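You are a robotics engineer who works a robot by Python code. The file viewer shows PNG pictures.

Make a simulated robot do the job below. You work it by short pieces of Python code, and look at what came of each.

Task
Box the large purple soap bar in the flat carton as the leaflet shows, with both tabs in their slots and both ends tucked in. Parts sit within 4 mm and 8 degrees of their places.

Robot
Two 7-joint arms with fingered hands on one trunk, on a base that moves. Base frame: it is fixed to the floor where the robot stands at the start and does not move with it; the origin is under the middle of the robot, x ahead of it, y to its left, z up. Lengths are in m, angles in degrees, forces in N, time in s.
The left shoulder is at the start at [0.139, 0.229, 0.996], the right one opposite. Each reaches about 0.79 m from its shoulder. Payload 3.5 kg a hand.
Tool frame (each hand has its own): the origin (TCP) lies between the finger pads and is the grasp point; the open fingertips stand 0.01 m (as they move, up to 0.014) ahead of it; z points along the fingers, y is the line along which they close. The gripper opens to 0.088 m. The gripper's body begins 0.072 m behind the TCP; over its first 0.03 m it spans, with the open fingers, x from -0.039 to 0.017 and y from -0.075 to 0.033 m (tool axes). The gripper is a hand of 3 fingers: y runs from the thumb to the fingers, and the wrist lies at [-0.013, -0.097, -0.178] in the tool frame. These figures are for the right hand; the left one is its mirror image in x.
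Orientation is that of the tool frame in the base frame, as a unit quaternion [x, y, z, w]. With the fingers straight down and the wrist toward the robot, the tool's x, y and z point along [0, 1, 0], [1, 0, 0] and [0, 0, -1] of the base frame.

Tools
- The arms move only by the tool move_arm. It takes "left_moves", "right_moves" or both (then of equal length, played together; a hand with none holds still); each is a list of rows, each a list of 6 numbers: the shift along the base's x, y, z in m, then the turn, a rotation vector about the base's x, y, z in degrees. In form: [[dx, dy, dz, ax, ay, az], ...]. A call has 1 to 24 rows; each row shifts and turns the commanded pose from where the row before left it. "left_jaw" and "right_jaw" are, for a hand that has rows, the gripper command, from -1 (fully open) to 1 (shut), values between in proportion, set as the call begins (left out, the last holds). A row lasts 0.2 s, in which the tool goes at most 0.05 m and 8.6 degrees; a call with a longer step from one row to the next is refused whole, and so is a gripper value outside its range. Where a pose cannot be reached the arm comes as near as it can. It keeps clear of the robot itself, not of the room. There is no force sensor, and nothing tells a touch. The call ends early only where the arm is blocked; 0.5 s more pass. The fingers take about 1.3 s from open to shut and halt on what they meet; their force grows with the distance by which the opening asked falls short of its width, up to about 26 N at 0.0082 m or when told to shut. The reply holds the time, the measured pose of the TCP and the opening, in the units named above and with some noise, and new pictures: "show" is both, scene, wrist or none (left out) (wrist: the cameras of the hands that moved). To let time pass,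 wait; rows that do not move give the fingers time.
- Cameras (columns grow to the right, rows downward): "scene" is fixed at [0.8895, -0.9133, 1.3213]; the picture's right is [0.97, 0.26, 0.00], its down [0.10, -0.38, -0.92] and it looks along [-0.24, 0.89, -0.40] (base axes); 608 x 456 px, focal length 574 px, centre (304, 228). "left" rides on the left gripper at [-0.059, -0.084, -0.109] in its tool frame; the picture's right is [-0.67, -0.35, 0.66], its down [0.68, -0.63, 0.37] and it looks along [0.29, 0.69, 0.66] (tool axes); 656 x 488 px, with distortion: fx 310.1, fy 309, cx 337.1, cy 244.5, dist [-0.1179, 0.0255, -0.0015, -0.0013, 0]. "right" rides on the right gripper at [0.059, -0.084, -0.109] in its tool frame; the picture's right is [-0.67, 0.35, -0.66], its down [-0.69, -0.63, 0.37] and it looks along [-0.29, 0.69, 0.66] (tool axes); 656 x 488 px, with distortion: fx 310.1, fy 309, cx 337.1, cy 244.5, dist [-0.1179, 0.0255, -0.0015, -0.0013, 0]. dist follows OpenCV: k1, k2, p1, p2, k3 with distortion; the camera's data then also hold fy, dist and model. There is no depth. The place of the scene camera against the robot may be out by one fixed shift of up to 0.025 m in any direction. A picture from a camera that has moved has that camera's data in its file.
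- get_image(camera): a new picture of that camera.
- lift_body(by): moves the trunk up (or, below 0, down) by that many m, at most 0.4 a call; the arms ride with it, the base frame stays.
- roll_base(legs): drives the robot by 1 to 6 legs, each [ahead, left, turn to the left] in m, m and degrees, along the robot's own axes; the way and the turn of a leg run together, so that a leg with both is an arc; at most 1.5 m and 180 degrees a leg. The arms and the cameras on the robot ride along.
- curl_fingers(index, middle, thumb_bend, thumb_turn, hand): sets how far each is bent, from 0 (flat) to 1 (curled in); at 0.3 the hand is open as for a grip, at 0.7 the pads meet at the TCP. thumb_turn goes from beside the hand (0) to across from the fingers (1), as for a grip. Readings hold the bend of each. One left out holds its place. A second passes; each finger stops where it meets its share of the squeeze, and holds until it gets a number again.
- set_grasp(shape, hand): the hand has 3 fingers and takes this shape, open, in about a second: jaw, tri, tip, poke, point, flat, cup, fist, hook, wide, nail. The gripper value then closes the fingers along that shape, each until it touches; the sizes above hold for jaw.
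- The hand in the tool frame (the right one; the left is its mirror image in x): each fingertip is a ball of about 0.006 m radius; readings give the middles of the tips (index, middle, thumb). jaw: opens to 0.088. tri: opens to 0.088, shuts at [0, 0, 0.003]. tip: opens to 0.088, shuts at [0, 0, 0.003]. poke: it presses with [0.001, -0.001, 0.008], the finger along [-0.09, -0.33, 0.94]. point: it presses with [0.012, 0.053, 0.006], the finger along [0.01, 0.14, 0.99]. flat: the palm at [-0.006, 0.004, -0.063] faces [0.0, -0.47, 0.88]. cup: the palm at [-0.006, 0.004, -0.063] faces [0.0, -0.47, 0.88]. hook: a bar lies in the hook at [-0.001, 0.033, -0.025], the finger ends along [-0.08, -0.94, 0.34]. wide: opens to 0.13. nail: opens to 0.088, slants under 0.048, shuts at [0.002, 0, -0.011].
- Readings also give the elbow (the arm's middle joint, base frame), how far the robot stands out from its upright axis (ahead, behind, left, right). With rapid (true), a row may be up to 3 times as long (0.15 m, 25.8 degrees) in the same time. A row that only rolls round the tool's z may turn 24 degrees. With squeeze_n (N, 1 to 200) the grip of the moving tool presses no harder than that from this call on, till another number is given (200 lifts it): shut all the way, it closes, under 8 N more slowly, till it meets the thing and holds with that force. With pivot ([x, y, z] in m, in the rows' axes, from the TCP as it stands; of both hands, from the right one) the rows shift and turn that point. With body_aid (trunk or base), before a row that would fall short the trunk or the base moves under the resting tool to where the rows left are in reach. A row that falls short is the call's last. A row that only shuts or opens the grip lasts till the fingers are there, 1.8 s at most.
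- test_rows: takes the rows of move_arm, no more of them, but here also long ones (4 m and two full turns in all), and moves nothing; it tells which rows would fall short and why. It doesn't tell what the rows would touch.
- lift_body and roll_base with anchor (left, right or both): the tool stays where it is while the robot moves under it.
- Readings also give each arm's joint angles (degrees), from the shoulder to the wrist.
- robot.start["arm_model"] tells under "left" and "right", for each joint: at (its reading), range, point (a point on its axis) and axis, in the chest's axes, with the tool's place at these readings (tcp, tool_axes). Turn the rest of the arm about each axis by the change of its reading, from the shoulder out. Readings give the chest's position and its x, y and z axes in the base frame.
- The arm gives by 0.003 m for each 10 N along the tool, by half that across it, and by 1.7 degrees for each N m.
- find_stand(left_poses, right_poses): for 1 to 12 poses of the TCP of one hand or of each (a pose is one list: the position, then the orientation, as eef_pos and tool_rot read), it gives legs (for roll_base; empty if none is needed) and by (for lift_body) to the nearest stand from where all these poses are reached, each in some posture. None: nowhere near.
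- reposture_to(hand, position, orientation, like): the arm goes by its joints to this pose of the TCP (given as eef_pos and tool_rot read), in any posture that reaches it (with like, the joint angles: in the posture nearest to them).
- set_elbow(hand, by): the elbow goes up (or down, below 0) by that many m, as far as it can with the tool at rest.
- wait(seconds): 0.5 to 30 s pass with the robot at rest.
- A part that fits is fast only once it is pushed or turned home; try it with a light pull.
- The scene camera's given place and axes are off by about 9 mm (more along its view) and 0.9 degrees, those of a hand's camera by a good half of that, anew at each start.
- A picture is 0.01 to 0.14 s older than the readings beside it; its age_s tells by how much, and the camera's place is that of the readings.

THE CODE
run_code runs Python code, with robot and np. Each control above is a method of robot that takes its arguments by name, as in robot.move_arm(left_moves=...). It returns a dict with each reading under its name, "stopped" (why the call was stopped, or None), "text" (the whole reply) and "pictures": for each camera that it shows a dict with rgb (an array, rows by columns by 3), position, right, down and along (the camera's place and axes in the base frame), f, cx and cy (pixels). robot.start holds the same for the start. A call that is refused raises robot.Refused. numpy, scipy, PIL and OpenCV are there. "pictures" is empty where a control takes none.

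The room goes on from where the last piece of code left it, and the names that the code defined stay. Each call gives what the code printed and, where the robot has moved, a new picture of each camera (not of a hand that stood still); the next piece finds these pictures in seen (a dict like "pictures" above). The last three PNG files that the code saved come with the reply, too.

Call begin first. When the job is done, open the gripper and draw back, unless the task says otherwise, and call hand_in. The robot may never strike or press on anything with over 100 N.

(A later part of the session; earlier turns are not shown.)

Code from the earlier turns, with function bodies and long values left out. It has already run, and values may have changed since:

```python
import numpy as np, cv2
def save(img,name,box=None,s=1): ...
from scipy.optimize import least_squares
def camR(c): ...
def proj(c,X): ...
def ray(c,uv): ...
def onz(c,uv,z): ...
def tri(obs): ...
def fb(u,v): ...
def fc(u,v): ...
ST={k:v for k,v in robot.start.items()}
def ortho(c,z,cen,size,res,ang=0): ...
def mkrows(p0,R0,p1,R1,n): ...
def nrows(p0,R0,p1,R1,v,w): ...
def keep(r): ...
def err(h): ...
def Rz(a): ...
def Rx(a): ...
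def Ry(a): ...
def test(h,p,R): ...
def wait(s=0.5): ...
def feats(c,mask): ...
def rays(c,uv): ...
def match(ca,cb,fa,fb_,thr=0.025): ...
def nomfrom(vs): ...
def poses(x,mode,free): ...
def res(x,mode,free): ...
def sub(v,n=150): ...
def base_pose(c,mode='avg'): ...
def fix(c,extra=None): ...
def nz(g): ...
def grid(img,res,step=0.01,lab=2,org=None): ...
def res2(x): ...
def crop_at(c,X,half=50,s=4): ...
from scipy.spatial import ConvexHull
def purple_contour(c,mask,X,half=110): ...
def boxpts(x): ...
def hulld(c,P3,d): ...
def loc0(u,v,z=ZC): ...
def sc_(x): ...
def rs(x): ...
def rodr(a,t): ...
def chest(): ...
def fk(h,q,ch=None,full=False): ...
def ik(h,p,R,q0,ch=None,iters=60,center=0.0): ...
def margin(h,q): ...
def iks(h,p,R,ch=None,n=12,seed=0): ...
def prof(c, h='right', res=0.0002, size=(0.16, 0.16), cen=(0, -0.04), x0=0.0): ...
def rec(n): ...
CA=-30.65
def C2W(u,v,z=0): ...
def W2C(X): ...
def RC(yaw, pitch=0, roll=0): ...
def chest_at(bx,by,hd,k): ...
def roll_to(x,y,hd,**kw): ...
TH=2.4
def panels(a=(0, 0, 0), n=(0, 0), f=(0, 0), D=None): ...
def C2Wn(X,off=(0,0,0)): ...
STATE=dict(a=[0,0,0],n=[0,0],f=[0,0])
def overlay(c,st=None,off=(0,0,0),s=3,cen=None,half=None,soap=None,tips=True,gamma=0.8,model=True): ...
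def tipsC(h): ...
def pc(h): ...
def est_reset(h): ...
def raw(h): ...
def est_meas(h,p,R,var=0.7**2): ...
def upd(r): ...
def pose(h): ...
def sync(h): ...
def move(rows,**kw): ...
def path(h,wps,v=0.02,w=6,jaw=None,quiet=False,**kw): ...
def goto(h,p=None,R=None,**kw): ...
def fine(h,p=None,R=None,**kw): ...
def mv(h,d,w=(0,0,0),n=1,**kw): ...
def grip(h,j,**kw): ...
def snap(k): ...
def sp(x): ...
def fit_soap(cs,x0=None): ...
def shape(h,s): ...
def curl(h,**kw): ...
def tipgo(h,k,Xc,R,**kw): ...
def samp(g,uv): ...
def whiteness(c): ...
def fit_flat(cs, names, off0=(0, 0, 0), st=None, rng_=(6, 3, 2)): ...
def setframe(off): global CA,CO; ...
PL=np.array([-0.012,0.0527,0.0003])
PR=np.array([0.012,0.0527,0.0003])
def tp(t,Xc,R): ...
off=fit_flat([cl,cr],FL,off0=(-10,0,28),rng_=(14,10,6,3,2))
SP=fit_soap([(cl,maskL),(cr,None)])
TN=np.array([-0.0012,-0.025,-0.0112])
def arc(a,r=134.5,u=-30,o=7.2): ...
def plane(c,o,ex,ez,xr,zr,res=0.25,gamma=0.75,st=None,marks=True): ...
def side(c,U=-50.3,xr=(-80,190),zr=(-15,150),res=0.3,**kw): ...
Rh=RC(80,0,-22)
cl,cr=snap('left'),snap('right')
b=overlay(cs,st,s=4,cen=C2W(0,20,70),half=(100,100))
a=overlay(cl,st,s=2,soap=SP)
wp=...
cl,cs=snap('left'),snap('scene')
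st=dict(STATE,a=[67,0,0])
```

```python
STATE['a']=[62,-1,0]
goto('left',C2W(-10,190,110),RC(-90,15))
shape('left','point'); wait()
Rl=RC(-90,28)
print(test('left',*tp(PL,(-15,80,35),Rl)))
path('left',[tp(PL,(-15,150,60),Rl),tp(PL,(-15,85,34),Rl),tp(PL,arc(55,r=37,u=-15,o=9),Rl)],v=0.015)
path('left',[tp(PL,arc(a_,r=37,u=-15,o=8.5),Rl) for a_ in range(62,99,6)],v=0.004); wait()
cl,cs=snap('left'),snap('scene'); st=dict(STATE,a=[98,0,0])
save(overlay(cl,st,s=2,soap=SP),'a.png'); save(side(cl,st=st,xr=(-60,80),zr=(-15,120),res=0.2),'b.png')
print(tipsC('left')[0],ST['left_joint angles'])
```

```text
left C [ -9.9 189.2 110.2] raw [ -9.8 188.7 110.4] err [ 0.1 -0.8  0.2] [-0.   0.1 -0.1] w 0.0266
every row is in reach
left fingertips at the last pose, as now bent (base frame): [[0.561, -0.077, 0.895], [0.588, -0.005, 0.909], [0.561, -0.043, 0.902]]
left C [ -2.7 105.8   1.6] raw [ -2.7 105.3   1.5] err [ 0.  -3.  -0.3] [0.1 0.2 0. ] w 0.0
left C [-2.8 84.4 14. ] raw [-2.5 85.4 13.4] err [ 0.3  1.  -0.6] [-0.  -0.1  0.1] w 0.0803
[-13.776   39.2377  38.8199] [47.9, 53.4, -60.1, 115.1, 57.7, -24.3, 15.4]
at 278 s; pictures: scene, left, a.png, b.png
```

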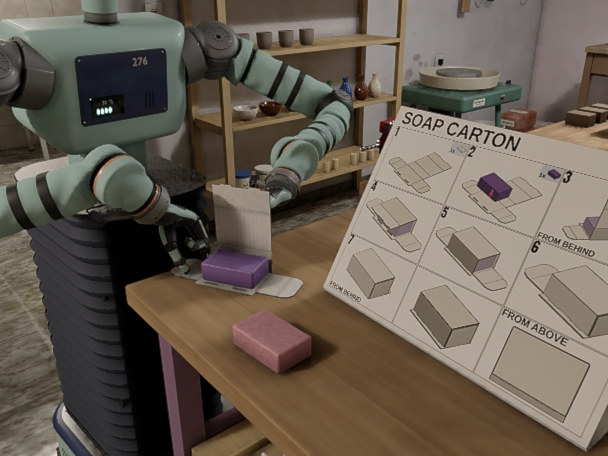

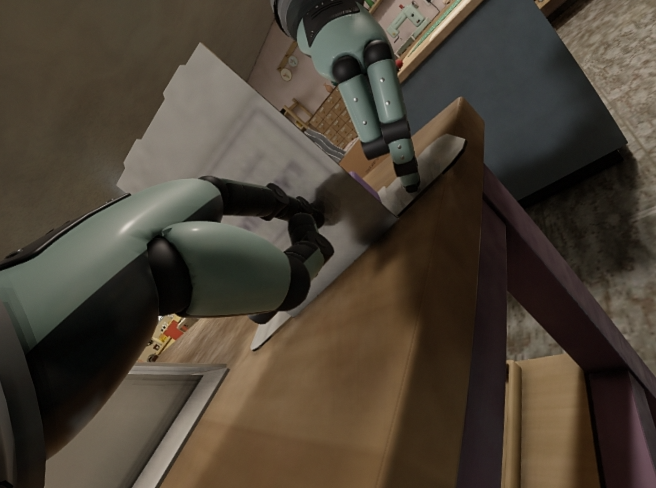

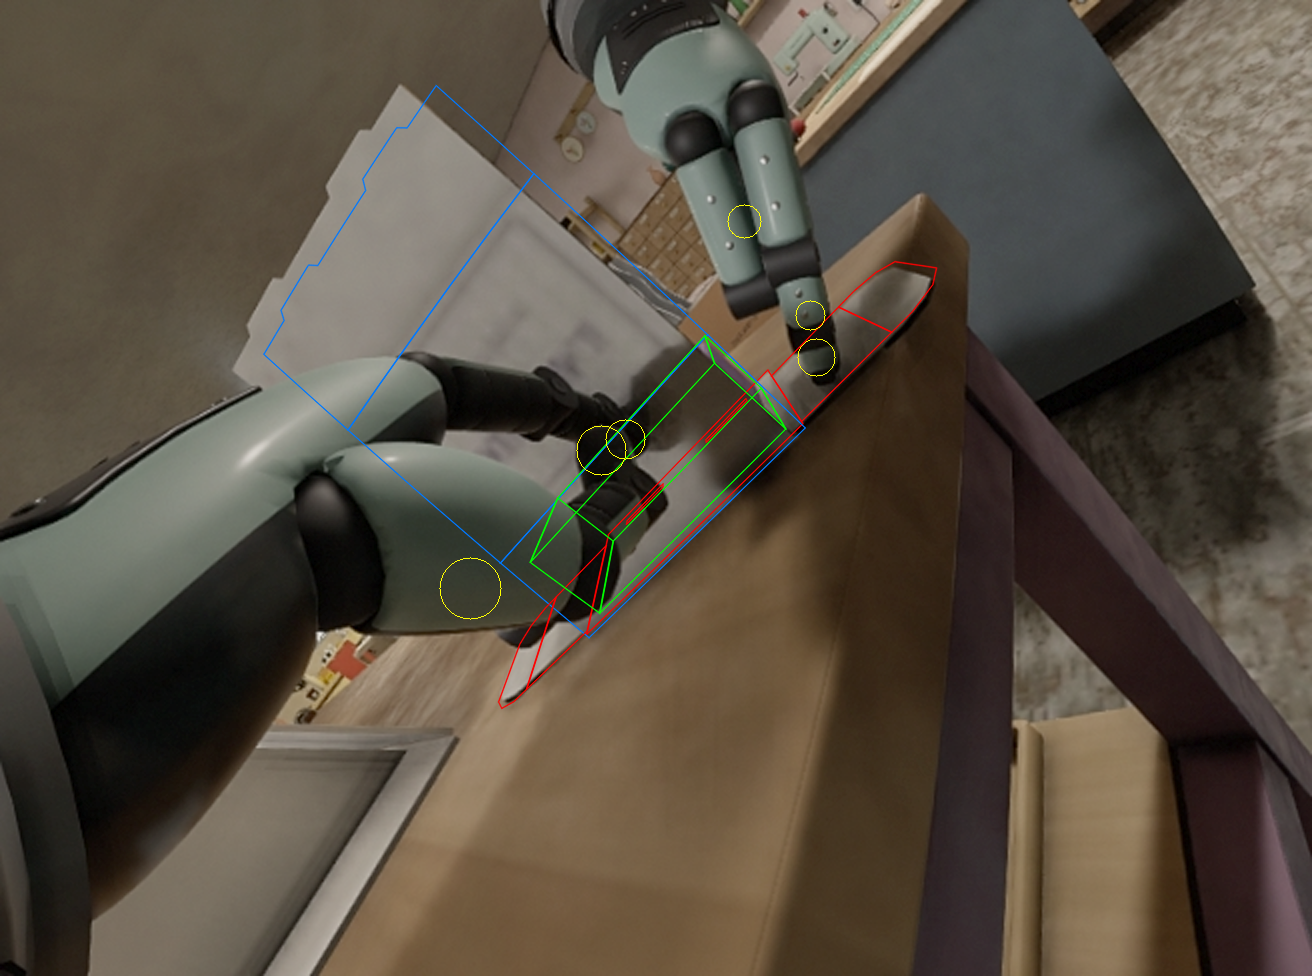

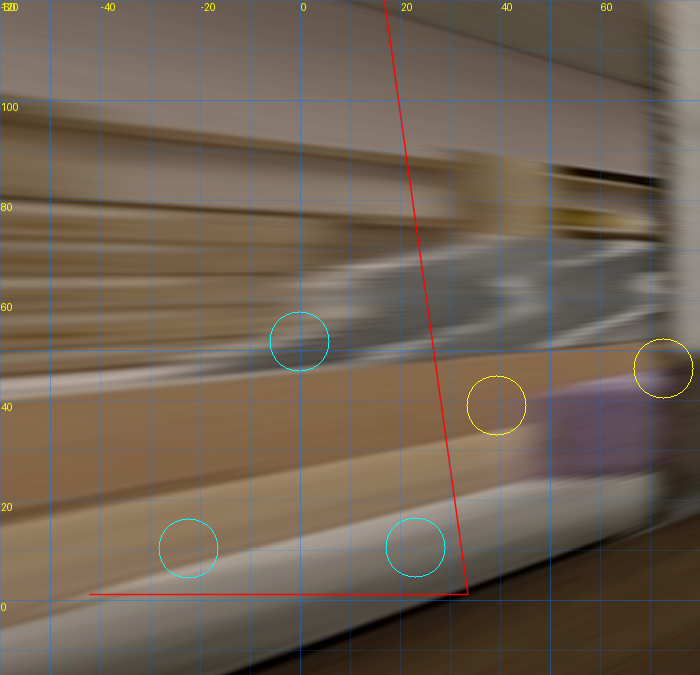

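```python
import copy
from matplotlib.path import Path as MPath
def getp(st,off,names):
    return np.array([off['xyt'.index(n)] if n in 'xyt' else st[n[0]][int(n[1])-1] for n in names],float)
def setp(st,off,names,x):
    st=copy.deepcopy(st); off=list(off)
    for n,v in zip(names,x):
        if n in 'xyt': off['xyt'.index(n)]=v
        else: st[n[0]][int(n[1])-1]=v
    return st,off
def occluded(camC,X,PN,skip,soapC):
    occ=np.zeros(len(X),bool); D=X-camC
    for j,(nm,o,e,t,nn,ol) in enumerate(PN):
        if nm=='slot' or j==skip: continue
        den=D@nn; lam=((o-camC)@nn)/np.where(np.abs(den)<1e-9,1e-9,den); H=camC+lam[:,None]*D-o
        occ|=(lam>0)&((1-lam)*np.linalg.norm(D,axis=1)>3.0)&MPath(ol).contains_points(np.c_[H@e,H@t])
    if soapC is not None:
        lo=np.array([soapC[0]-45,soapC[1]-27.5,2.4]);hi=np.array([soapC[0]+45,soapC[1]+27.5,32.4])
        with np.errstate(divide='ignore',invalid='ignore'):
            t1=(lo-camC)/D;t2=(hi-camC)/D
        tn=np.minimum(t1,t2).max(1);tf=np.maximum(t1,t2).min(1); occ|=(tn<tf)&(tn<0.99)
    return occ
def fit(cs,names,st=None,off=(0,0,0),rngs=(10,6,3,2),soapC=(0,0),only=None,prior=None,verbose=True):
    st=copy.deepcopy(st or STATE); off=list(off); x=getp(st,off,names); x0=x.copy()
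    for rg in rngs:
        st,off=setp(st,off,names,x); PN=panels(**st); obs=[]
        for c in cs:
            g=whiteness(c); im=c['rgb'].astype(np.float32)+1
            camC=Rz(-off[2]).apply(W2C(c['position'])-[off[0],off[1],0]); items=[]
            for j,(nm,o,e,t,nn,ol) in enumerate(PN):
                if nm=='slot' or (only and nm not in only): continue
                vd=camC-(o+e*10); sd=np.sign(vd@nn)
                if abs(vd@nn)/np.linalg.norm(vd)<0.12: continue
                O=np.array(ol); cen=O.mean(0); S_=[];Dn=[]
                for i in range(len(O)):
                    a,b=O[i],O[(i+1)%len(O)]; L_=np.linalg.norm(b-a)
                    if L_<9 or (abs(a[0])<1e-6 and abs(b[0])<1e-6): continue
                    d=(b-a)/L_; n=np.array([d[1],-d[0]]); n*=np.sign(n@(a-cen))
                    if nm in('back','top','n1','f1') and abs(n[0])>0.9: continue
                    for s_ in np.arange(2,L_-1.9,2.0):
                        q=a+d*s_
                        if nm=='base' and q[0]>-34: continue
                        S_.append(q);Dn.append(np.r_[d,n])
                S_=np.array(S_);Dn=np.array(Dn); X=o+S_[:,:1]*e+S_[:,1:]*t+nn*sd*TH/2
                ok=~occluded(camC,X,PN,j,soapC)
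                W=C2Wn(X,off); Yc=(W-c['position'])@camR(c).T; ok&=(Yc[:,2]>0.02)&(np.hypot(Yc[:,0],Yc[:,1])<1.6*Yc[:,2])
                uv=proj(c,W); dt=proj(c,C2Wn(X+0.5*(Dn[:,:1]*e+Dn[:,1:2]*t),off))-uv; dn=proj(c,C2Wn(X+0.5*(Dn[:,2:3]*e+Dn[:,3:]*t),off))-uv
                N=np.c_[dt[:,1],-dt[:,0]]; N/=np.linalg.norm(N,axis=1)[:,None]; N*=np.sign((N*dn).sum(1))[:,None]
                r_=rg*(0.6 if c['cam']=='scene' else 1)+0.5; ss=np.arange(-r_,r_+.01,0.25); Q=uv[:,None]+ss[None,:,None]*N[:,None]
                ok&=(Q[...,0].min(1)>2)&(Q[...,1].min(1)>2)&(Q[...,0].max(1)<g.shape[1]-3)&(Q[...,1].max(1)<g.shape[0]-3)
                v=samp(g,Q); gr=-np.gradient(v,axis=1)/(v+25); k=gr.argmax(1); E=uv+ss[k][:,None]*N
                inn=samp(im,(E-1.7*N)[:,None])[:,0]+1e-3; vi=samp(g,(E-1.7*N)[:,None])[:,0]; vo=samp(g,(E+1.2*N)[:,None])[:,0]
                ok&=(k>0)&(k<len(ss)-1)&(vi-vo>0.15*vi)&(inn.min(1)/inn.max(1)>0.68)&(inn[:,0]>=inn[:,2]-2)&(inn[:,0]>=inn[:,1]-3)&(vi>45)
                if ok.any(): items.append((j,sd,S_[ok],E[ok],N[ok]))
            obs.append((c,items))
        def rs(x):
            s2,o2=setp(st,off,names,x); PN=panels(**s2); out=[]
            for c,items in obs:
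                for j,sd,S_,E,N in items:
                    nm,o,e,t,nn,ol=PN[j]; out.append(((proj(c,C2Wn(o+S_[:,:1]*e+S_[:,1:]*t+nn*sd*TH/2,o2))-E)*N).sum(1))
            return np.concatenate(out+[(x-x0)*0.03])
        s=least_squares(rs,x,loss='cauchy',f_scale=max(0.5,rg/5)); x=s.x
    st,off=setp(st,off,names,x)
    if verbose:
        sd=np.sqrt(np.diag(np.linalg.inv(s.jac.T@s.jac)))
        print({n:(round(float(v),1),round(float(e),1)) for n,v,e in zip(names,x,sd)},'n',len(s.fun),'res',np.median(np.abs(s.fun)).round(2))
    return st,off
st,off=fit([cl,cs],['a1','a2','a3'],dict(STATE,a=[93,0,0]))
path('left',[tp(PL,arc(a_,r=37,u=-15,o=8.5),Rl) for a_ in range(102,115,4)],v=0.003); wait()
cl,cs=snap('left'),snap('scene'); st,off=fit([cl,cs],['a1','a2','a3'],dict(STATE,a=[106,3,1]))
save(overlay(cl,st,off,s=2,soap=SP),'a.png'); save(overlay(cs,st,off,s=5,cen=C2W(0,20,60),half=(90,90),soap=SP),'b.png')
print(tipsC('left')[0],ST['left_joint angles'])
```

```text
Traceback (most recent call last):
  File "code52", line 3, in <module>
    from matplotlib.path import Path as MPath
ModuleNotFoundError: No module named 'matplotlib'
at 278 s; pictures: none, as the robot has not moved
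```

```python
import copy
def inpoly(ol,Q):
    eq=ConvexHull(np.array(ol,float)).equations; return (Q@eq[:,:2].T+eq[:,2]).max(1)<0
def getp(st,off,names):
    return np.array([off['xyt'.index(n)] if n in 'xyt' else st[n[0]][int(n[1])-1] for n in names],float)
def setp(st,off,names,x):
    st=copy.deepcopy(st); off=list(off)
    for n,v in zip(names,x):
        if n in 'xyt': off['xyt'.index(n)]=float(v)
        else: st[n[0]][int(n[1])-1]=float(v)
    return st,off
def occluded(camC,X,PN,skip,soapC):
    occ=np.zeros(len(X),bool); D=X-camC
    for j,(nm,o,e,t,nn,ol) in enumerate(PN):
        if nm=='slot' or j==skip: continue
        den=D@nn; lam=((o-camC)@nn)/np.where(np.abs(den)<1e-9,1e-9,den); H=camC+lam[:,None]*D-o
        occ|=(lam>0)&((1-lam)*np.linalg.norm(D,axis=1)>3.0)&inpoly(ol,np.c_[H@e,H@t])
    if soapC is not None:
        lo=np.array([soapC[0]-45,soapC[1]-27.5,2.4]);hi=np.array([soapC[0]+45,soapC[1]+27.5,32.4])
        with np.errstate(divide='ignore',invalid='ignore'):
            t1=(lo-camC)/D;t2=(hi-camC)/D
        tn=np.minimum(t1,t2).max(1);tf=np.maximum(t1,t2).min(1); occ|=(tn<tf)&(tn<0.99)
    return occ
def fit(cs,names,st=None,off=(0,0,0),rngs=(10,6,3,2),soapC=(0,0),only=None,verbose=True):
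    st=copy.deepcopy(st or STATE); off=list(off); x=getp(st,off,names); x0=x.copy()
    for rg in rngs:
        st,off=setp(st,off,names,x); PN=panels(**st); obs=[]
        for c in cs:
            g=whiteness(c); im=c['rgb'].astype(np.float32)+1
            camC=Rz(-off[2]).apply(W2C(c['position'])-[off[0],off[1],0]); items=[]
            for j,(nm,o,e,t,nn,ol) in enumerate(PN):
                if nm=='slot' or (only and nm not in only): continue
                vd=camC-(o+e*10); sd=np.sign(vd@nn)
                if abs(vd@nn)/np.linalg.norm(vd)<0.12: continue
                O=np.array(ol); cen=O.mean(0); S_=[];Dn=[]
                for i in range(len(O)):
                    a,b=O[i],O[(i+1)%len(O)]; L_=np.linalg.norm(b-a)
                    if L_<9 or (abs(a[0])<1e-6 and abs(b[0])<1e-6): continue
                    d=(b-a)/L_; n=np.array([d[1],-d[0]]); n*=np.sign(n@(a-cen))
                    if nm in('back','top','n1','f1') and abs(n[0])>0.9: continue
                    for s_ in np.arange(2,L_-1.9,2.0):
                        q=a+d*s_
                        if nm=='base' and q[0]>-34: continue
                        S_.append(q);Dn.append(np.r_[d,n])
                S_=np.array(S_);Dn=np.array(Dn); X=o+S_[:,:1]*e+S_[:,1:]*t+nn*sd*TH/2
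                ok=~occluded(camC,X,PN,j,soapC)
                W=C2Wn(X,off); Yc=(W-c['position'])@camR(c).T; ok&=(Yc[:,2]>0.02)&(np.hypot(Yc[:,0],Yc[:,1])<1.6*Yc[:,2])
                uv=proj(c,W); dt=proj(c,C2Wn(X+0.5*(Dn[:,:1]*e+Dn[:,1:2]*t),off))-uv; dn=proj(c,C2Wn(X+0.5*(Dn[:,2:3]*e+Dn[:,3:]*t),off))-uv
                N=np.c_[dt[:,1],-dt[:,0]]; N/=np.linalg.norm(N,axis=1)[:,None]; N*=np.sign((N*dn).sum(1))[:,None]
                r_=rg*(0.6 if c['cam']=='scene' else 1)+0.5; ss=np.arange(-r_,r_+.01,0.25); Q=uv[:,None]+ss[None,:,None]*N[:,None]
                ok&=(Q[...,0].min(1)>2)&(Q[...,1].min(1)>2)&(Q[...,0].max(1)<g.shape[1]-3)&(Q[...,1].max(1)<g.shape[0]-3)
                v=samp(g,Q); gr=-np.gradient(v,axis=1)/(v+40); k=gr.argmax(1); E=uv+ss[k][:,None]*N
                inn=samp(im,(E-1.7*N)[:,None])[:,0]+1e-3; vi=samp(g,(E-1.7*N)[:,None])[:,0]; vo=samp(g,(E+1.2*N)[:,None])[:,0]
                ok&=(k>0)&(k<len(ss)-1)&(vi-vo>0.15*vi)&(inn.min(1)/inn.max(1)>0.68)&(inn[:,0]>=inn[:,2]-2)&(inn[:,0]>=inn[:,1]-3)&(vi>45)
                if ok.any(): items.append((j,sd,S_[ok],E[ok],N[ok]))
            obs.append((c,items))
        def rs(x):
            s2,o2=setp(st,off,names,x); PN=panels(**s2); out=[]
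            for c,items in obs:
                for j,sd,S_,E,N in items:
                    nm,o,e,t,nn,ol=PN[j]; out.append(((proj(c,C2Wn(o+S_[:,:1]*e+S_[:,1:]*t+nn*sd*TH/2,o2))-E)*N).sum(1))
            return np.concatenate(out+[(x-x0)*0.03])
        s=least_squares(rs,x,loss='cauchy',f_scale=max(0.5,rg/5)); x=s.x
    st,off=setp(st,off,names,x)
    if verbose:
        sd=np.sqrt(np.diag(np.linalg.inv(s.jac.T@s.jac+1e-6*np.eye(len(x)))))
        print({n:(round(float(v),1),round(float(e),1)) for n,v,e in zip(names,x,sd)},'n',len(s.fun),'res',np.median(np.abs(s.fun)).round(2))
    return st,off
st,off=fit([cl,cs],['a1','a2','a3'],dict(STATE,a=[93,0,0]))
path('left',[tp(PL,arc(a_,r=37,u=-15,o=8.5),Rl) for a_ in range(102,115,4)],v=0.003); wait()
cl,cs=snap('left'),snap('scene'); st,off=fit([cl,cs],['a1','a2','a3'],dict(STATE,a=[106,3,1]))
save(overlay(cl,st,off,s=2,soap=SP),'a.png'); save(overlay(cs,st,off,s=5,cen=C2W(0,20,60),half=(90,90),soap=SP),'b.png')
print(tipsC('left')[0],ST['left_joint angles'])
```

```text
{'a1': (89.7, 1.7), 'a2': (-2.4, 3.1), 'a3': (12.8, 2.2)} n 329 res 0.55
left C [-3.2 73.  14.1] raw [-3.8 73.5 14.4] err [-0.2  0.2  0.1] [-0.1 -0.   0.1] w 0.0806
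{'a1': (115.2, 2.0), 'a2': (-24.3, 3.2), 'a3': (14.2, 2.1)} n 209 res 0.69
[-13.7852  27.7403  38.7794] [48.7, 51.1, -59.9, 113.7, 57.2, -25.6, 16.3]
at 280 s; pictures: scene, left, a.png, b.png
```

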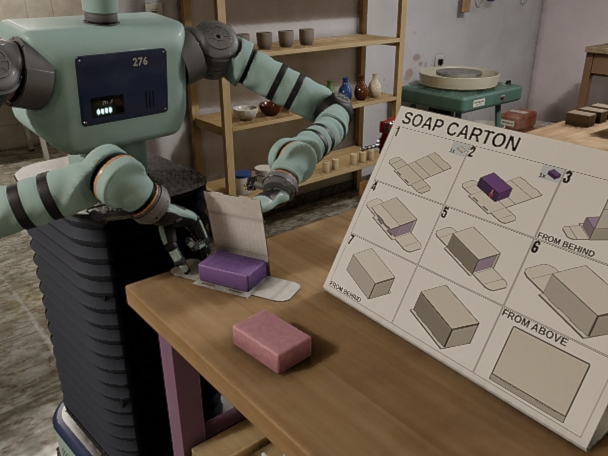

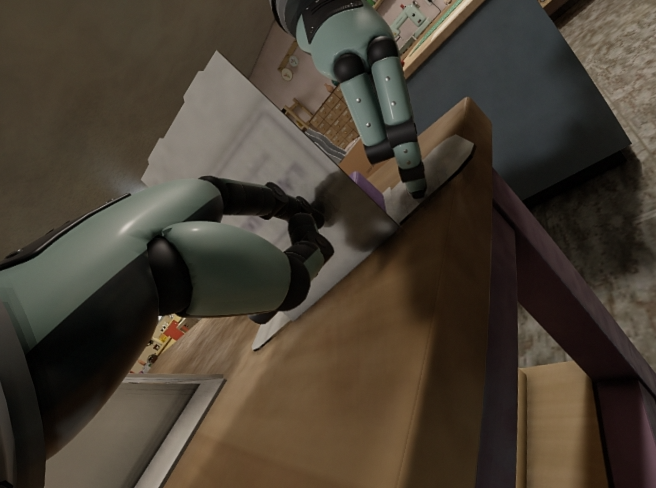

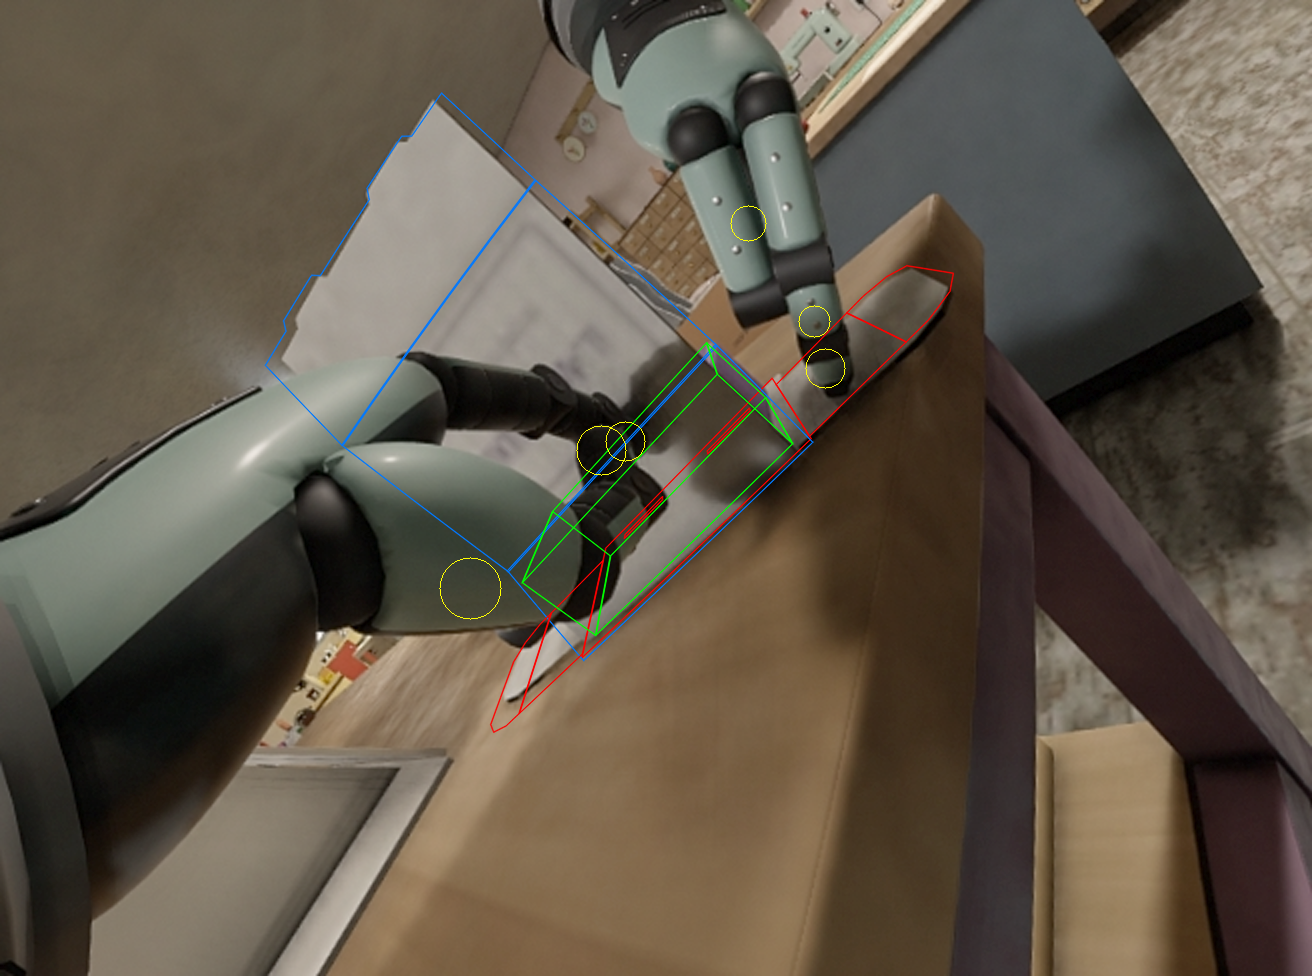

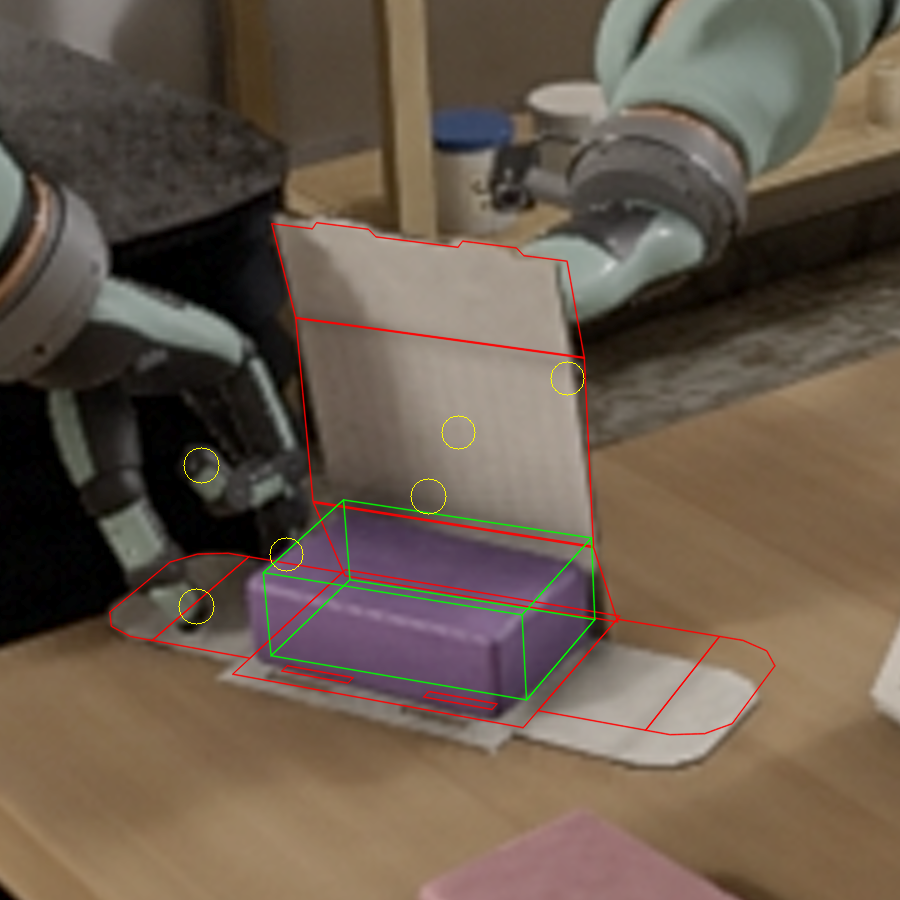

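```python
cr=snap('right')
st,off=fit([cl,cs,cr],['x','y','t','a1'],dict(STATE,a=[100,2,0]),off=(0,-8,-6))
st,off=fit([cl,cs,cr],['x','y','t','a1','a2','a3'],st,off,rngs=(3,2))
s_=SP.copy(); s_[:2]=C2W(off[0],off[1])[:2]; s_[3]=CA+off[2]
save(overlay(cl,st,off,s=2,soap=s_),'a.png'); save(overlay(cs,st,off,s=5,cen=C2W(0,20,60),half=(90,90),soap=s_),'b.png');save(overlay(cr,st,off,s=4,cen=C2W(-40,0,10),half=(130,120),soap=s_),'c.png')
print(tipsC('right'),W2C(raw('right')[0]),ST['right_fingertips'],ST['right_bend'])
```

```text
{'x': (1.9, 0.1), 'y': (-10.2, 0.1), 't': (-6.0, 0.1), 'a1': (99.2, 0.1)} n 538 res 0.31
{'x': (1.8, 0.1), 'y': (-10.2, 0.1), 't': (-6.0, 0.1), 'a1': (99.7, 0.7), 'a2': (0.3, 1.4), 'a3': (3.2, 1.6)} n 539 res 0.26
[[-66.8216  23.029   10.5208]
 [-81.6619  -0.0864  51.8135]
 [-75.7533 -20.5787  11.4004]] [-72.2272   2.4553  13.2   ] [[-0.0007, 0.022, 0.0026], [-0.0065, -0.0034, -0.0396], [0.0, -0.0225, 0.0014]] [0.55, 0.93, 0.54, 1.0]
at 280 s; pictures: a.png, b.png, c.png
```

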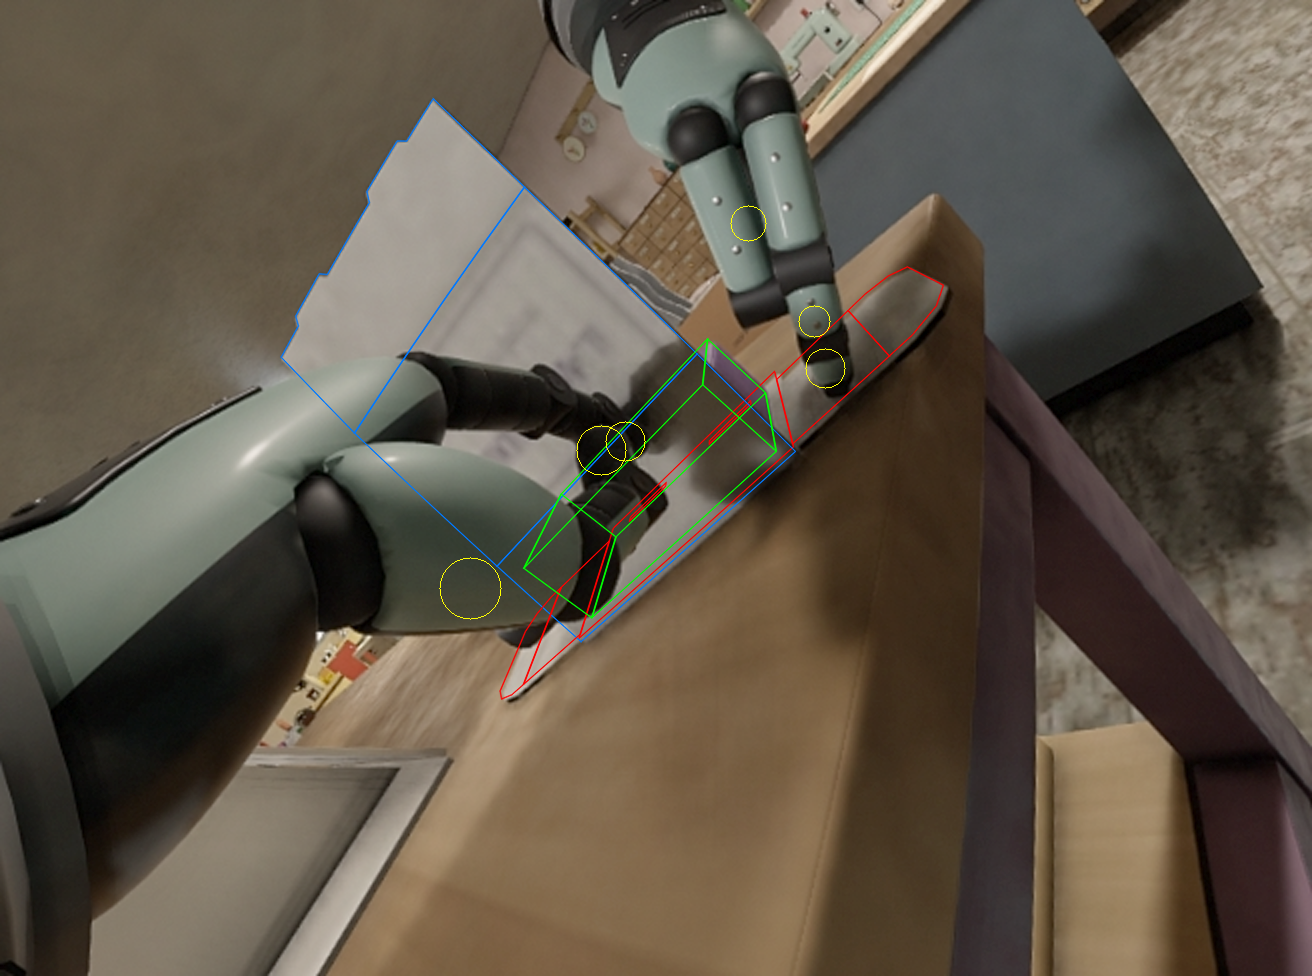

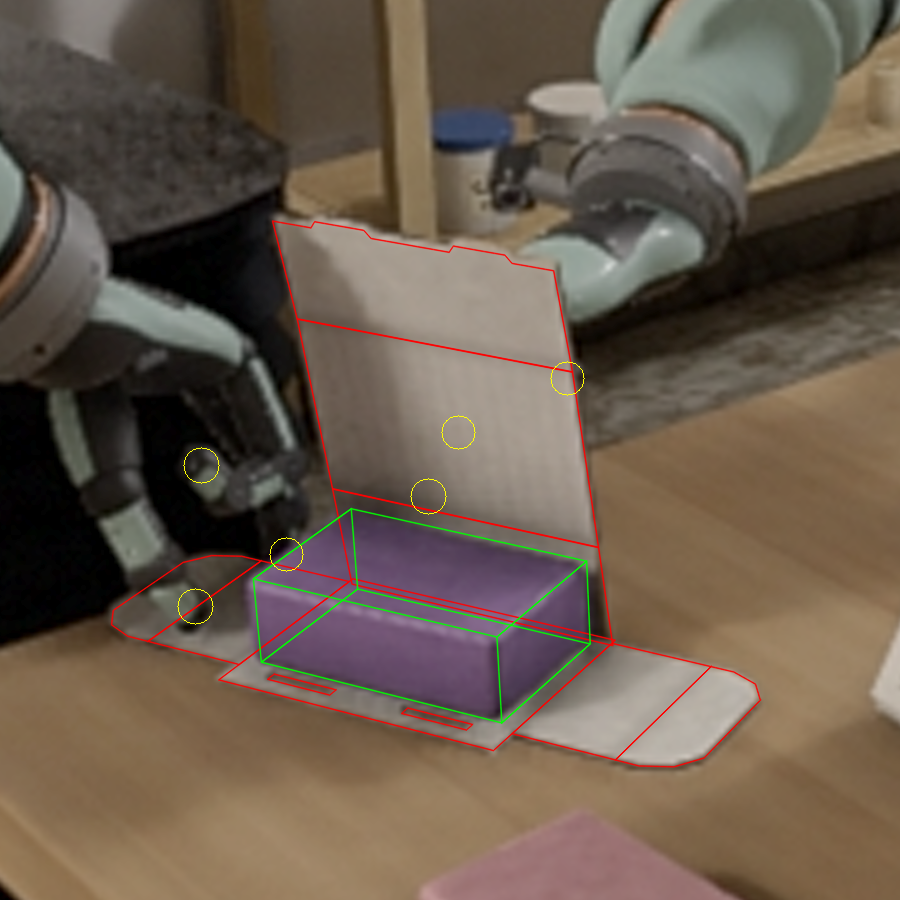

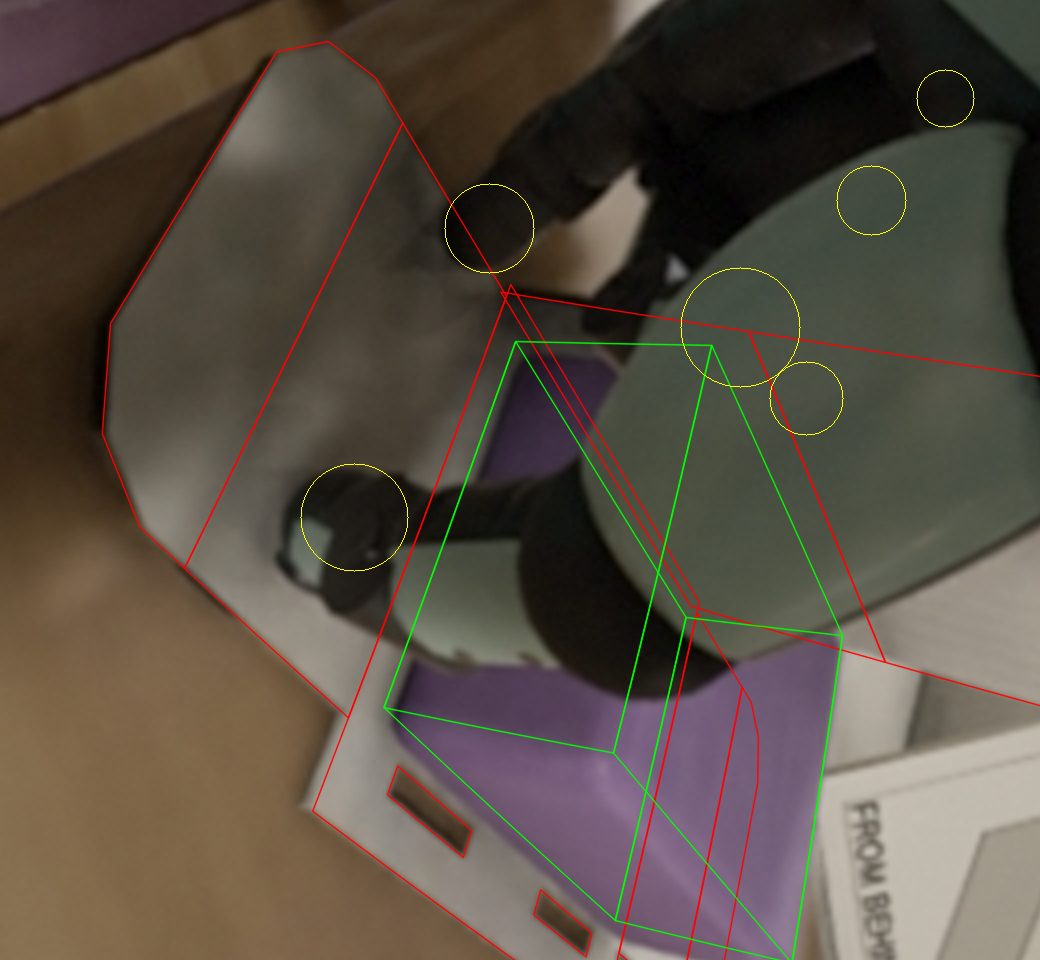

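```python
setframe(off); STATE['a']=[99.5,0,0]
Rl=RC(-90,28)
path('left',[tp(PL,arc(a_,r=37,u=-15,o=8.5),Rl) for a_ in(92,80,68,60)],v=0.005); wait(1.0)
cl,cs=snap('left'),snap('scene'); st,off=fit([cl,cs],['a1','a2'],dict(STATE,a=[73,0,0]))
def on_panel(a,k,s,o=7.5,u=-10):
    nm,oo,e,t,nn,ol=panels(a=a)[3+k]; X=oo+e*s-nn*o; X[0]=u; return X
wp=[tp(PL,on_panel([66,0,0],1,20,o=12),Rl),tp(PL,on_panel([66,0,0],1,56,o=12),Rl)]
seq=[(75,3),(85,8),(93,14),(97,22),(97,32),(97,42),(97,52),(97,62),(97,72),(96,82)]
for a1,a2 in seq: wp.append(tp(PL,on_panel([a1,a2,0],1,56,o=8),RC(-90,np.interp(a1+a2,[110,170],[28,0]))))
path('left',wp,v=0.008); wait()
cl,cs,cr=snap('left'),snap('scene'),snap('right'); st,off=fit([cl,cs,cr],['a1','a2','a3','x','y','t'],dict(STATE,a=[96,82,0]))
save(overlay(cl,st,off,s=2),'a.png'); save(overlay(cs,st,off,s=5,cen=C2W(0,0,40),half=(90,70)),'b.png')
```

```text
left C [ -2.8 105.9   5.5] raw [ -2.5 105.7   7.5] err [ 0.1 -0.1  1. ] [-0.3  0.1 -0. ] w 0.0002
{'a1': (65.7, 1.3), 'a2': (-1.4, 1.9)} n 433 res 0.45
left C [ 0.4 24.7 49.7] raw [ 0.3 23.7 50.5] err [-1.9 -1.3 -0.7] [ 0.  0. -0.] w 0.0804
{'a1': (98.6, 0.6), 'a2': (76.9, 0.7), 'a3': (1.4, 0.7), 'x': (0.7, 0.1), 'y': (-2.1, 0.1), 't': (-1.2, 0.1)} n 577 res 0.29
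at 291 s; pictures: scene, left, a.png, b.png
```

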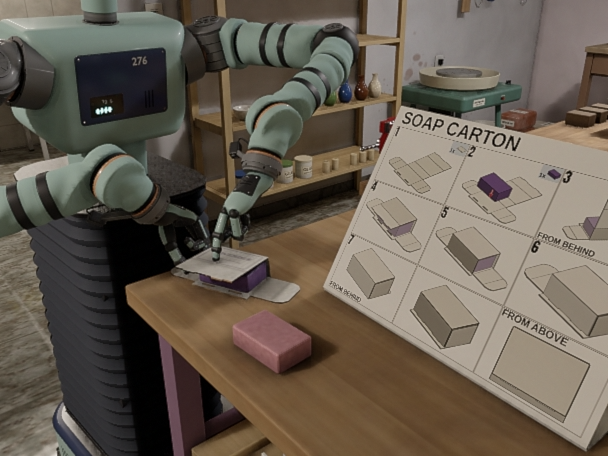

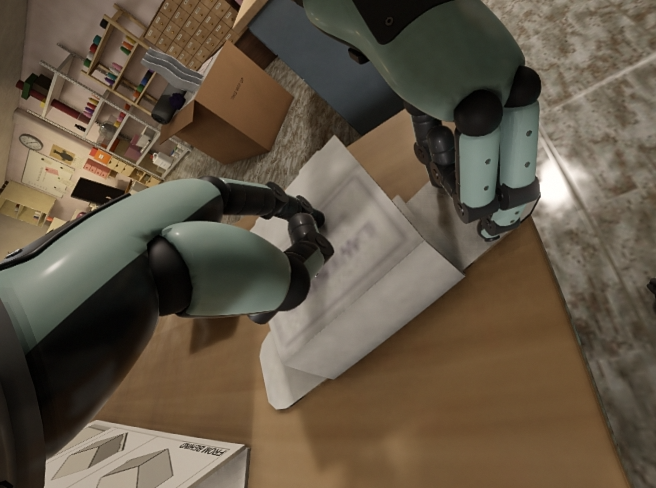

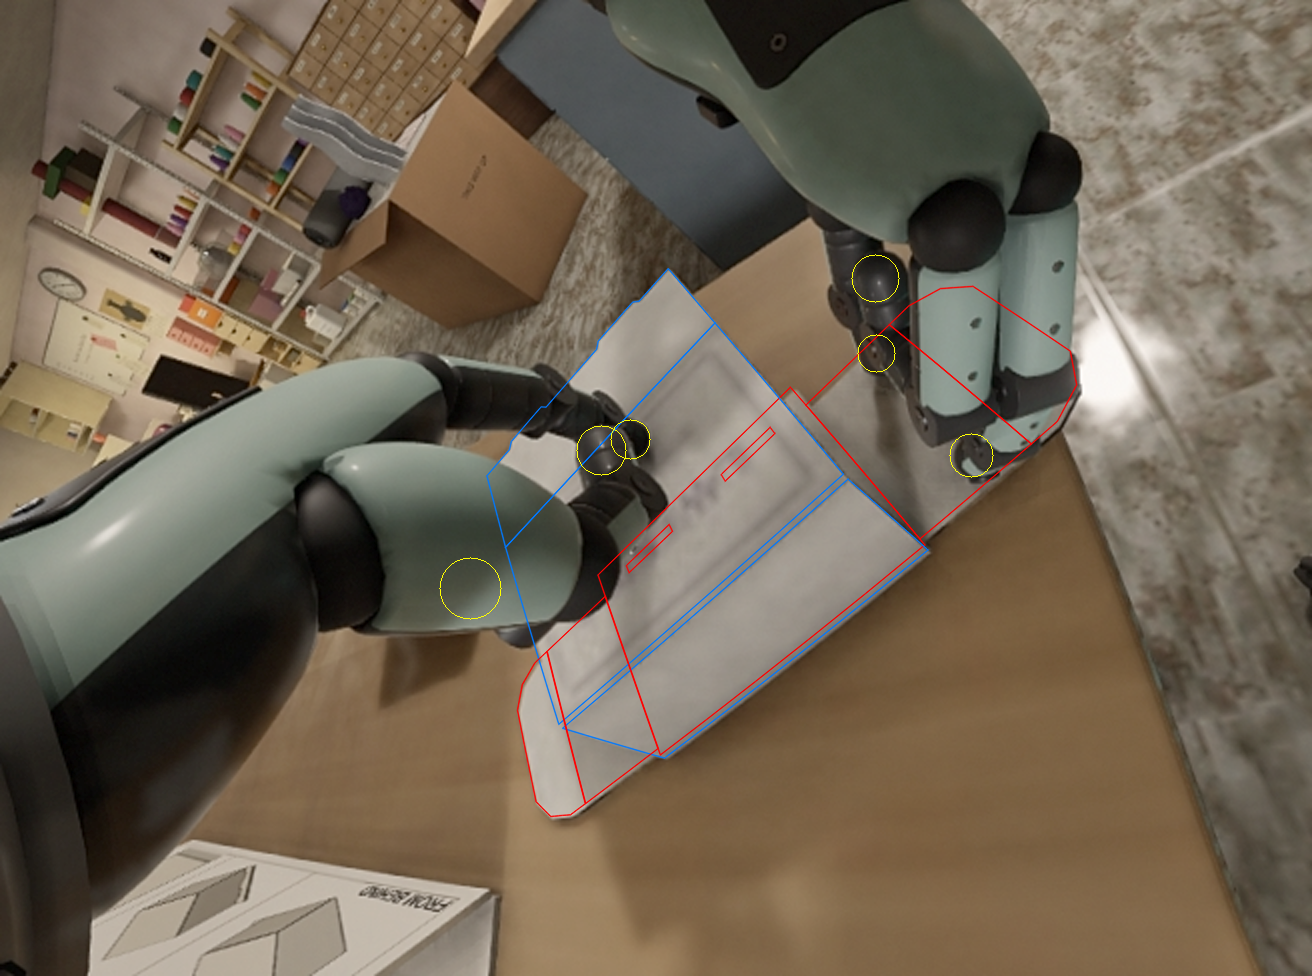

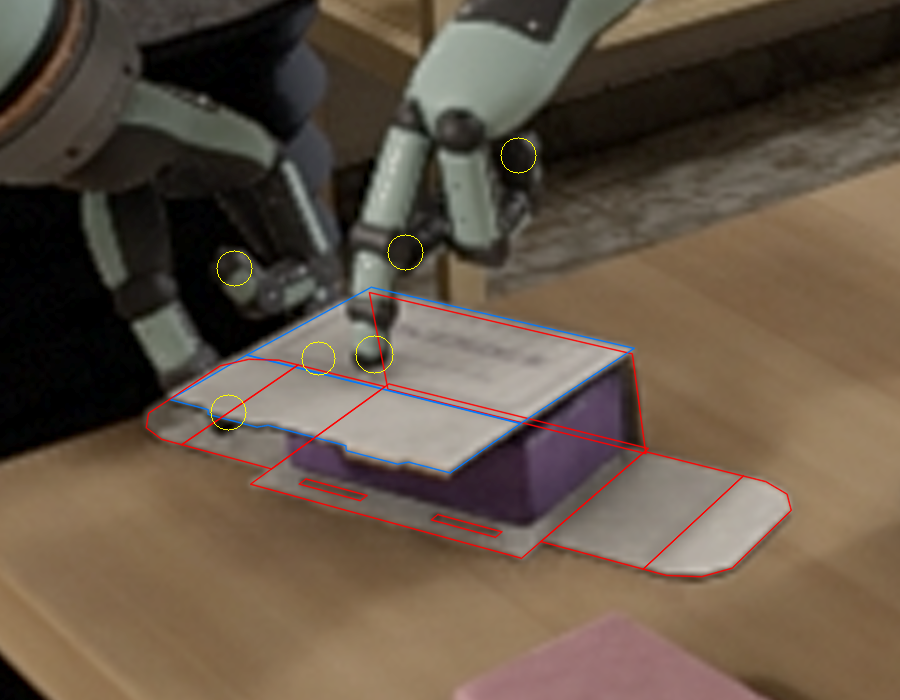

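```python
setframe(off); STATE=st
mv('right',(-3,0,25),n=3)
Rf=RC(10,0,20)
print(test('right',*tp(PR,(-40,-75,85),Rf)))
print([(q.round(0),margin('right',q).round(0)) for q in iks('right',*tp(PR,(-5,-42,16),Rf),n=10)],ST['right_joint angles'])
goto('right',C2W(-95,-60,80),RC(50,0,0))
shape('right','point')
path('right',[tp(PR,(-20,-68,80),Rf)]); wait(); snap('right')
print(ST['right_joint angles'],ST['right_fingertips'])
path('right',[tp(PR,on_panel(STATE['a'],2,24,o=12,u=-5),Rf)],v=0.01); wait()
cl,cs,cr=snap('left'),snap('scene'),snap('right'); st,off=fit([cl,cs,cr],['a1','a2','a3','x','y','t'])
save(overlay(cr,st,off,s=2),'a.png')
```

```text
every row is in reach
right fingertips at the last pose, as now bent (base frame): [[0.487, -0.245, 0.937], [0.46, -0.265, 0.975], [0.441, -0.243, 0.938]]
[(array([  72.,   70.,  -84.,  114., -122.,   33., -139.]), np.float64(30.0)), (array([  27.,   30.,  -13.,  112., -157.,   96.,  165.]), np.float64(7.0)), (array([ 115.,   55., -142.,  113.,  130.,   13.,    1.]), np.float64(5.0)), (array([ 118.,   52., -147.,  113.,  -51.,  -17., -159.]), np.float64(0.0))] [43.4, 48.3, -38.9, 120.3, 96.2, -77.2, -28.5]
right C [-94.6 -61.6  77.9] raw [-94.5 -61.9  77.5] err [ 0.  -1.7 -2.1] [ 0.2 -0.3  0.1] w 0.0351
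right C [-68.5 -86.9  76.7] raw [-68.  -86.5  76.9] err [1.7 1.1 0.5] [ 0.3  0.2 -0.1] w 0.0807
[42.4, 64.8, -33.7, 118.7, 93.3, -68.5, 50.2] [[0.0106, 0.0529, 0.0002], [-0.0086, -0.005, -0.0476], [0.0149, 0.0256, -0.0237]]
right C [-55.4 -81.8  54.5] raw [-56.2 -81.9  54.4] err [-0.5  0.1 -0.1] [0.  0.1 0. ] w 0.0807
{'a1': (99.9, 0.4), 'a2': (74.5, 0.6), 'a3': (5.2, 1.0), 'x': (0.0, 0.1), 'y': (0.5, 0.1), 't': (0.3, 0.1)} n 622 res 0.46
at 300 s; pictures: scene, right, a.png
```

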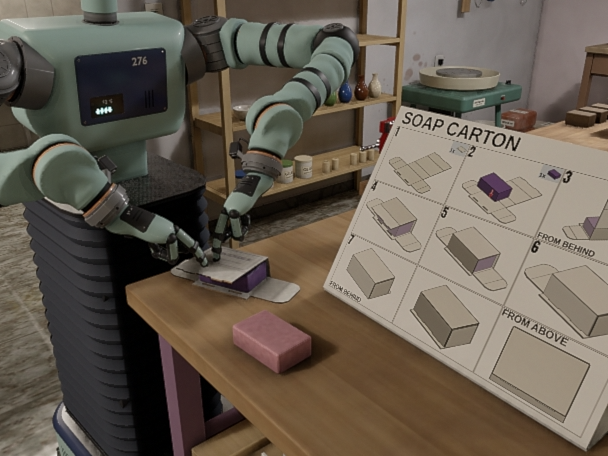

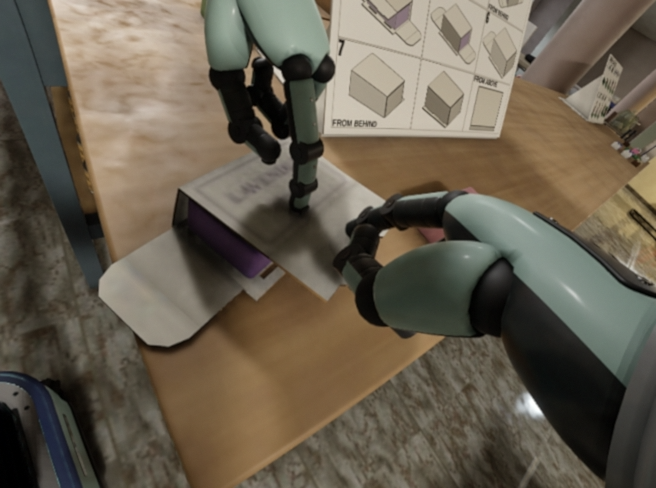

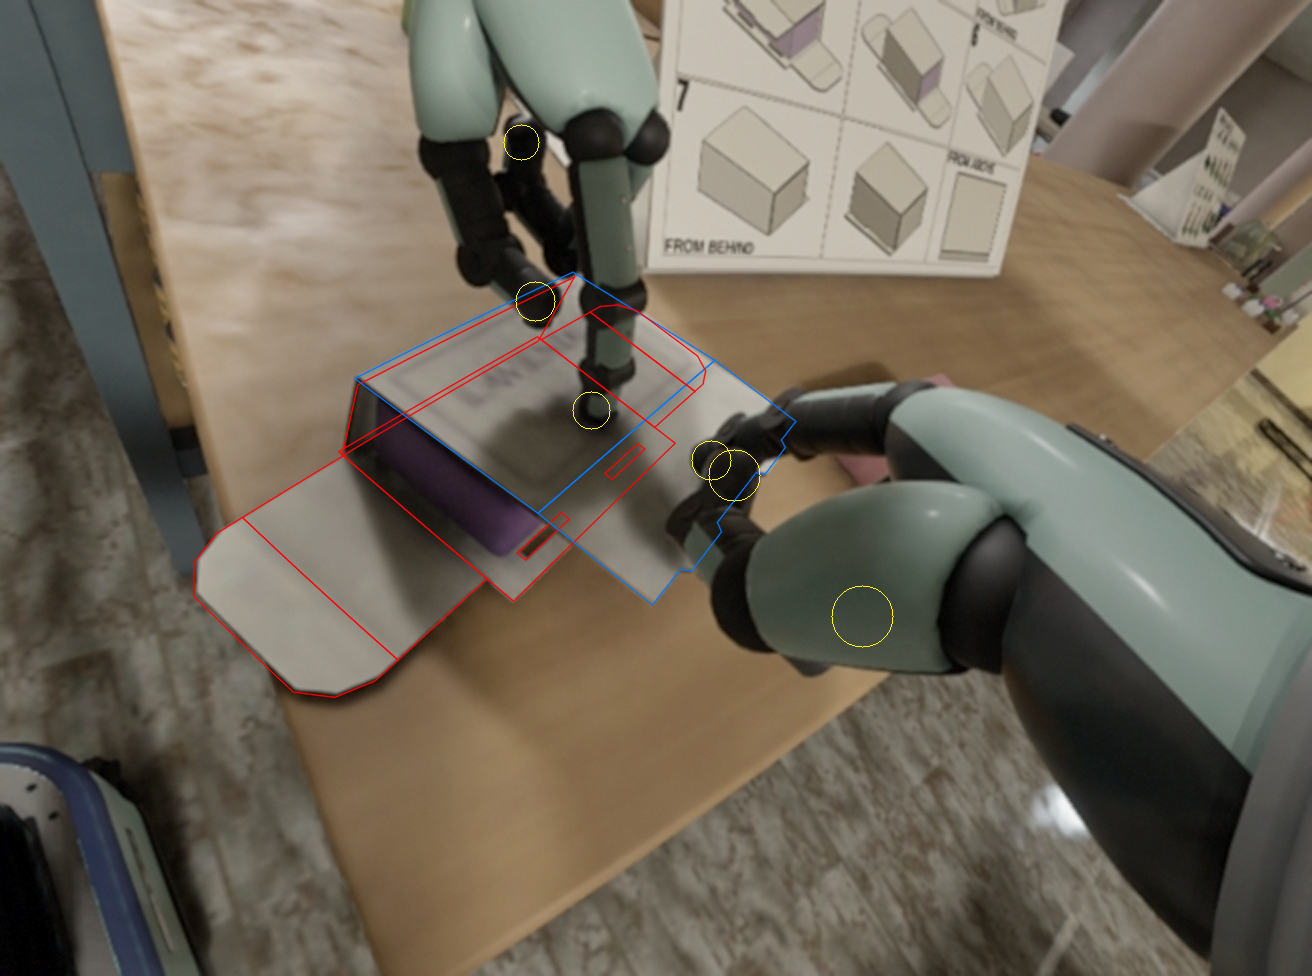

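```python
def fp(a,s=24,o=7.2,u=-5): return on_panel(a,2,s,o=o,u=u)
path('right',[tp(PR,fp([98.5,79,3]),Rf),tp(PR,fp([98.5,86,3]),Rf)],v=0.005)
Rl=RC(-90,12)
path('left',[tp(PL,(-10,-20,65),RC(-90,0)),tp(PL,(-3,50,62),Rl),tp(PL,(-3,50,28),Rl),tp(PL,(-3,42,28),Rl)],v=0.012)
path('right',[tp(PR,fp([98,87,a3]),Rf) for a3 in(10,20,30,40)],v=0.003); wait()
cl,cs,cr=snap('left'),snap('scene'),snap('right'); st,off=fit([cl,cs,cr],['a1','a2','a3','x','y','t'],dict(STATE,a=[98,87,38]))
save(overlay(cr,st,off,s=5,cen=C2W(-30,-10,20),half=(120,90)),'a.png'); save(side(cr,st=st,xr=(-80,60),zr=(-10,70),res=0.12),'b.png')
```

```text
right C [-54.5 -83.1  35. ] raw [-53.5 -82.9  35. ] err [0.4 0.  0. ] [0.  0.  0.1] w 0.0
left C [10.3 95.  17.5] raw [10.7 95.5 17.5] err [1.5 1.1 0.1] [ 0.2 -0.   0.1] w 0.0
right C [-55.  -80.3  19.2] raw [-55.4 -80.8  21.5] err [-0.1 -0.1  0.7] [ 0.  -0.1 -0. ] w 0.0
{'a1': (99.3, 0.6), 'a2': (87.4, 0.6), 'a3': (28.3, 0.9), 'x': (0.3, 0.1), 'y': (0.5, 0.2), 't': (0.3, 0.1)} n 503 res 0.47
at 307 s; pictures: scene, right, left, a.png, b.png
```

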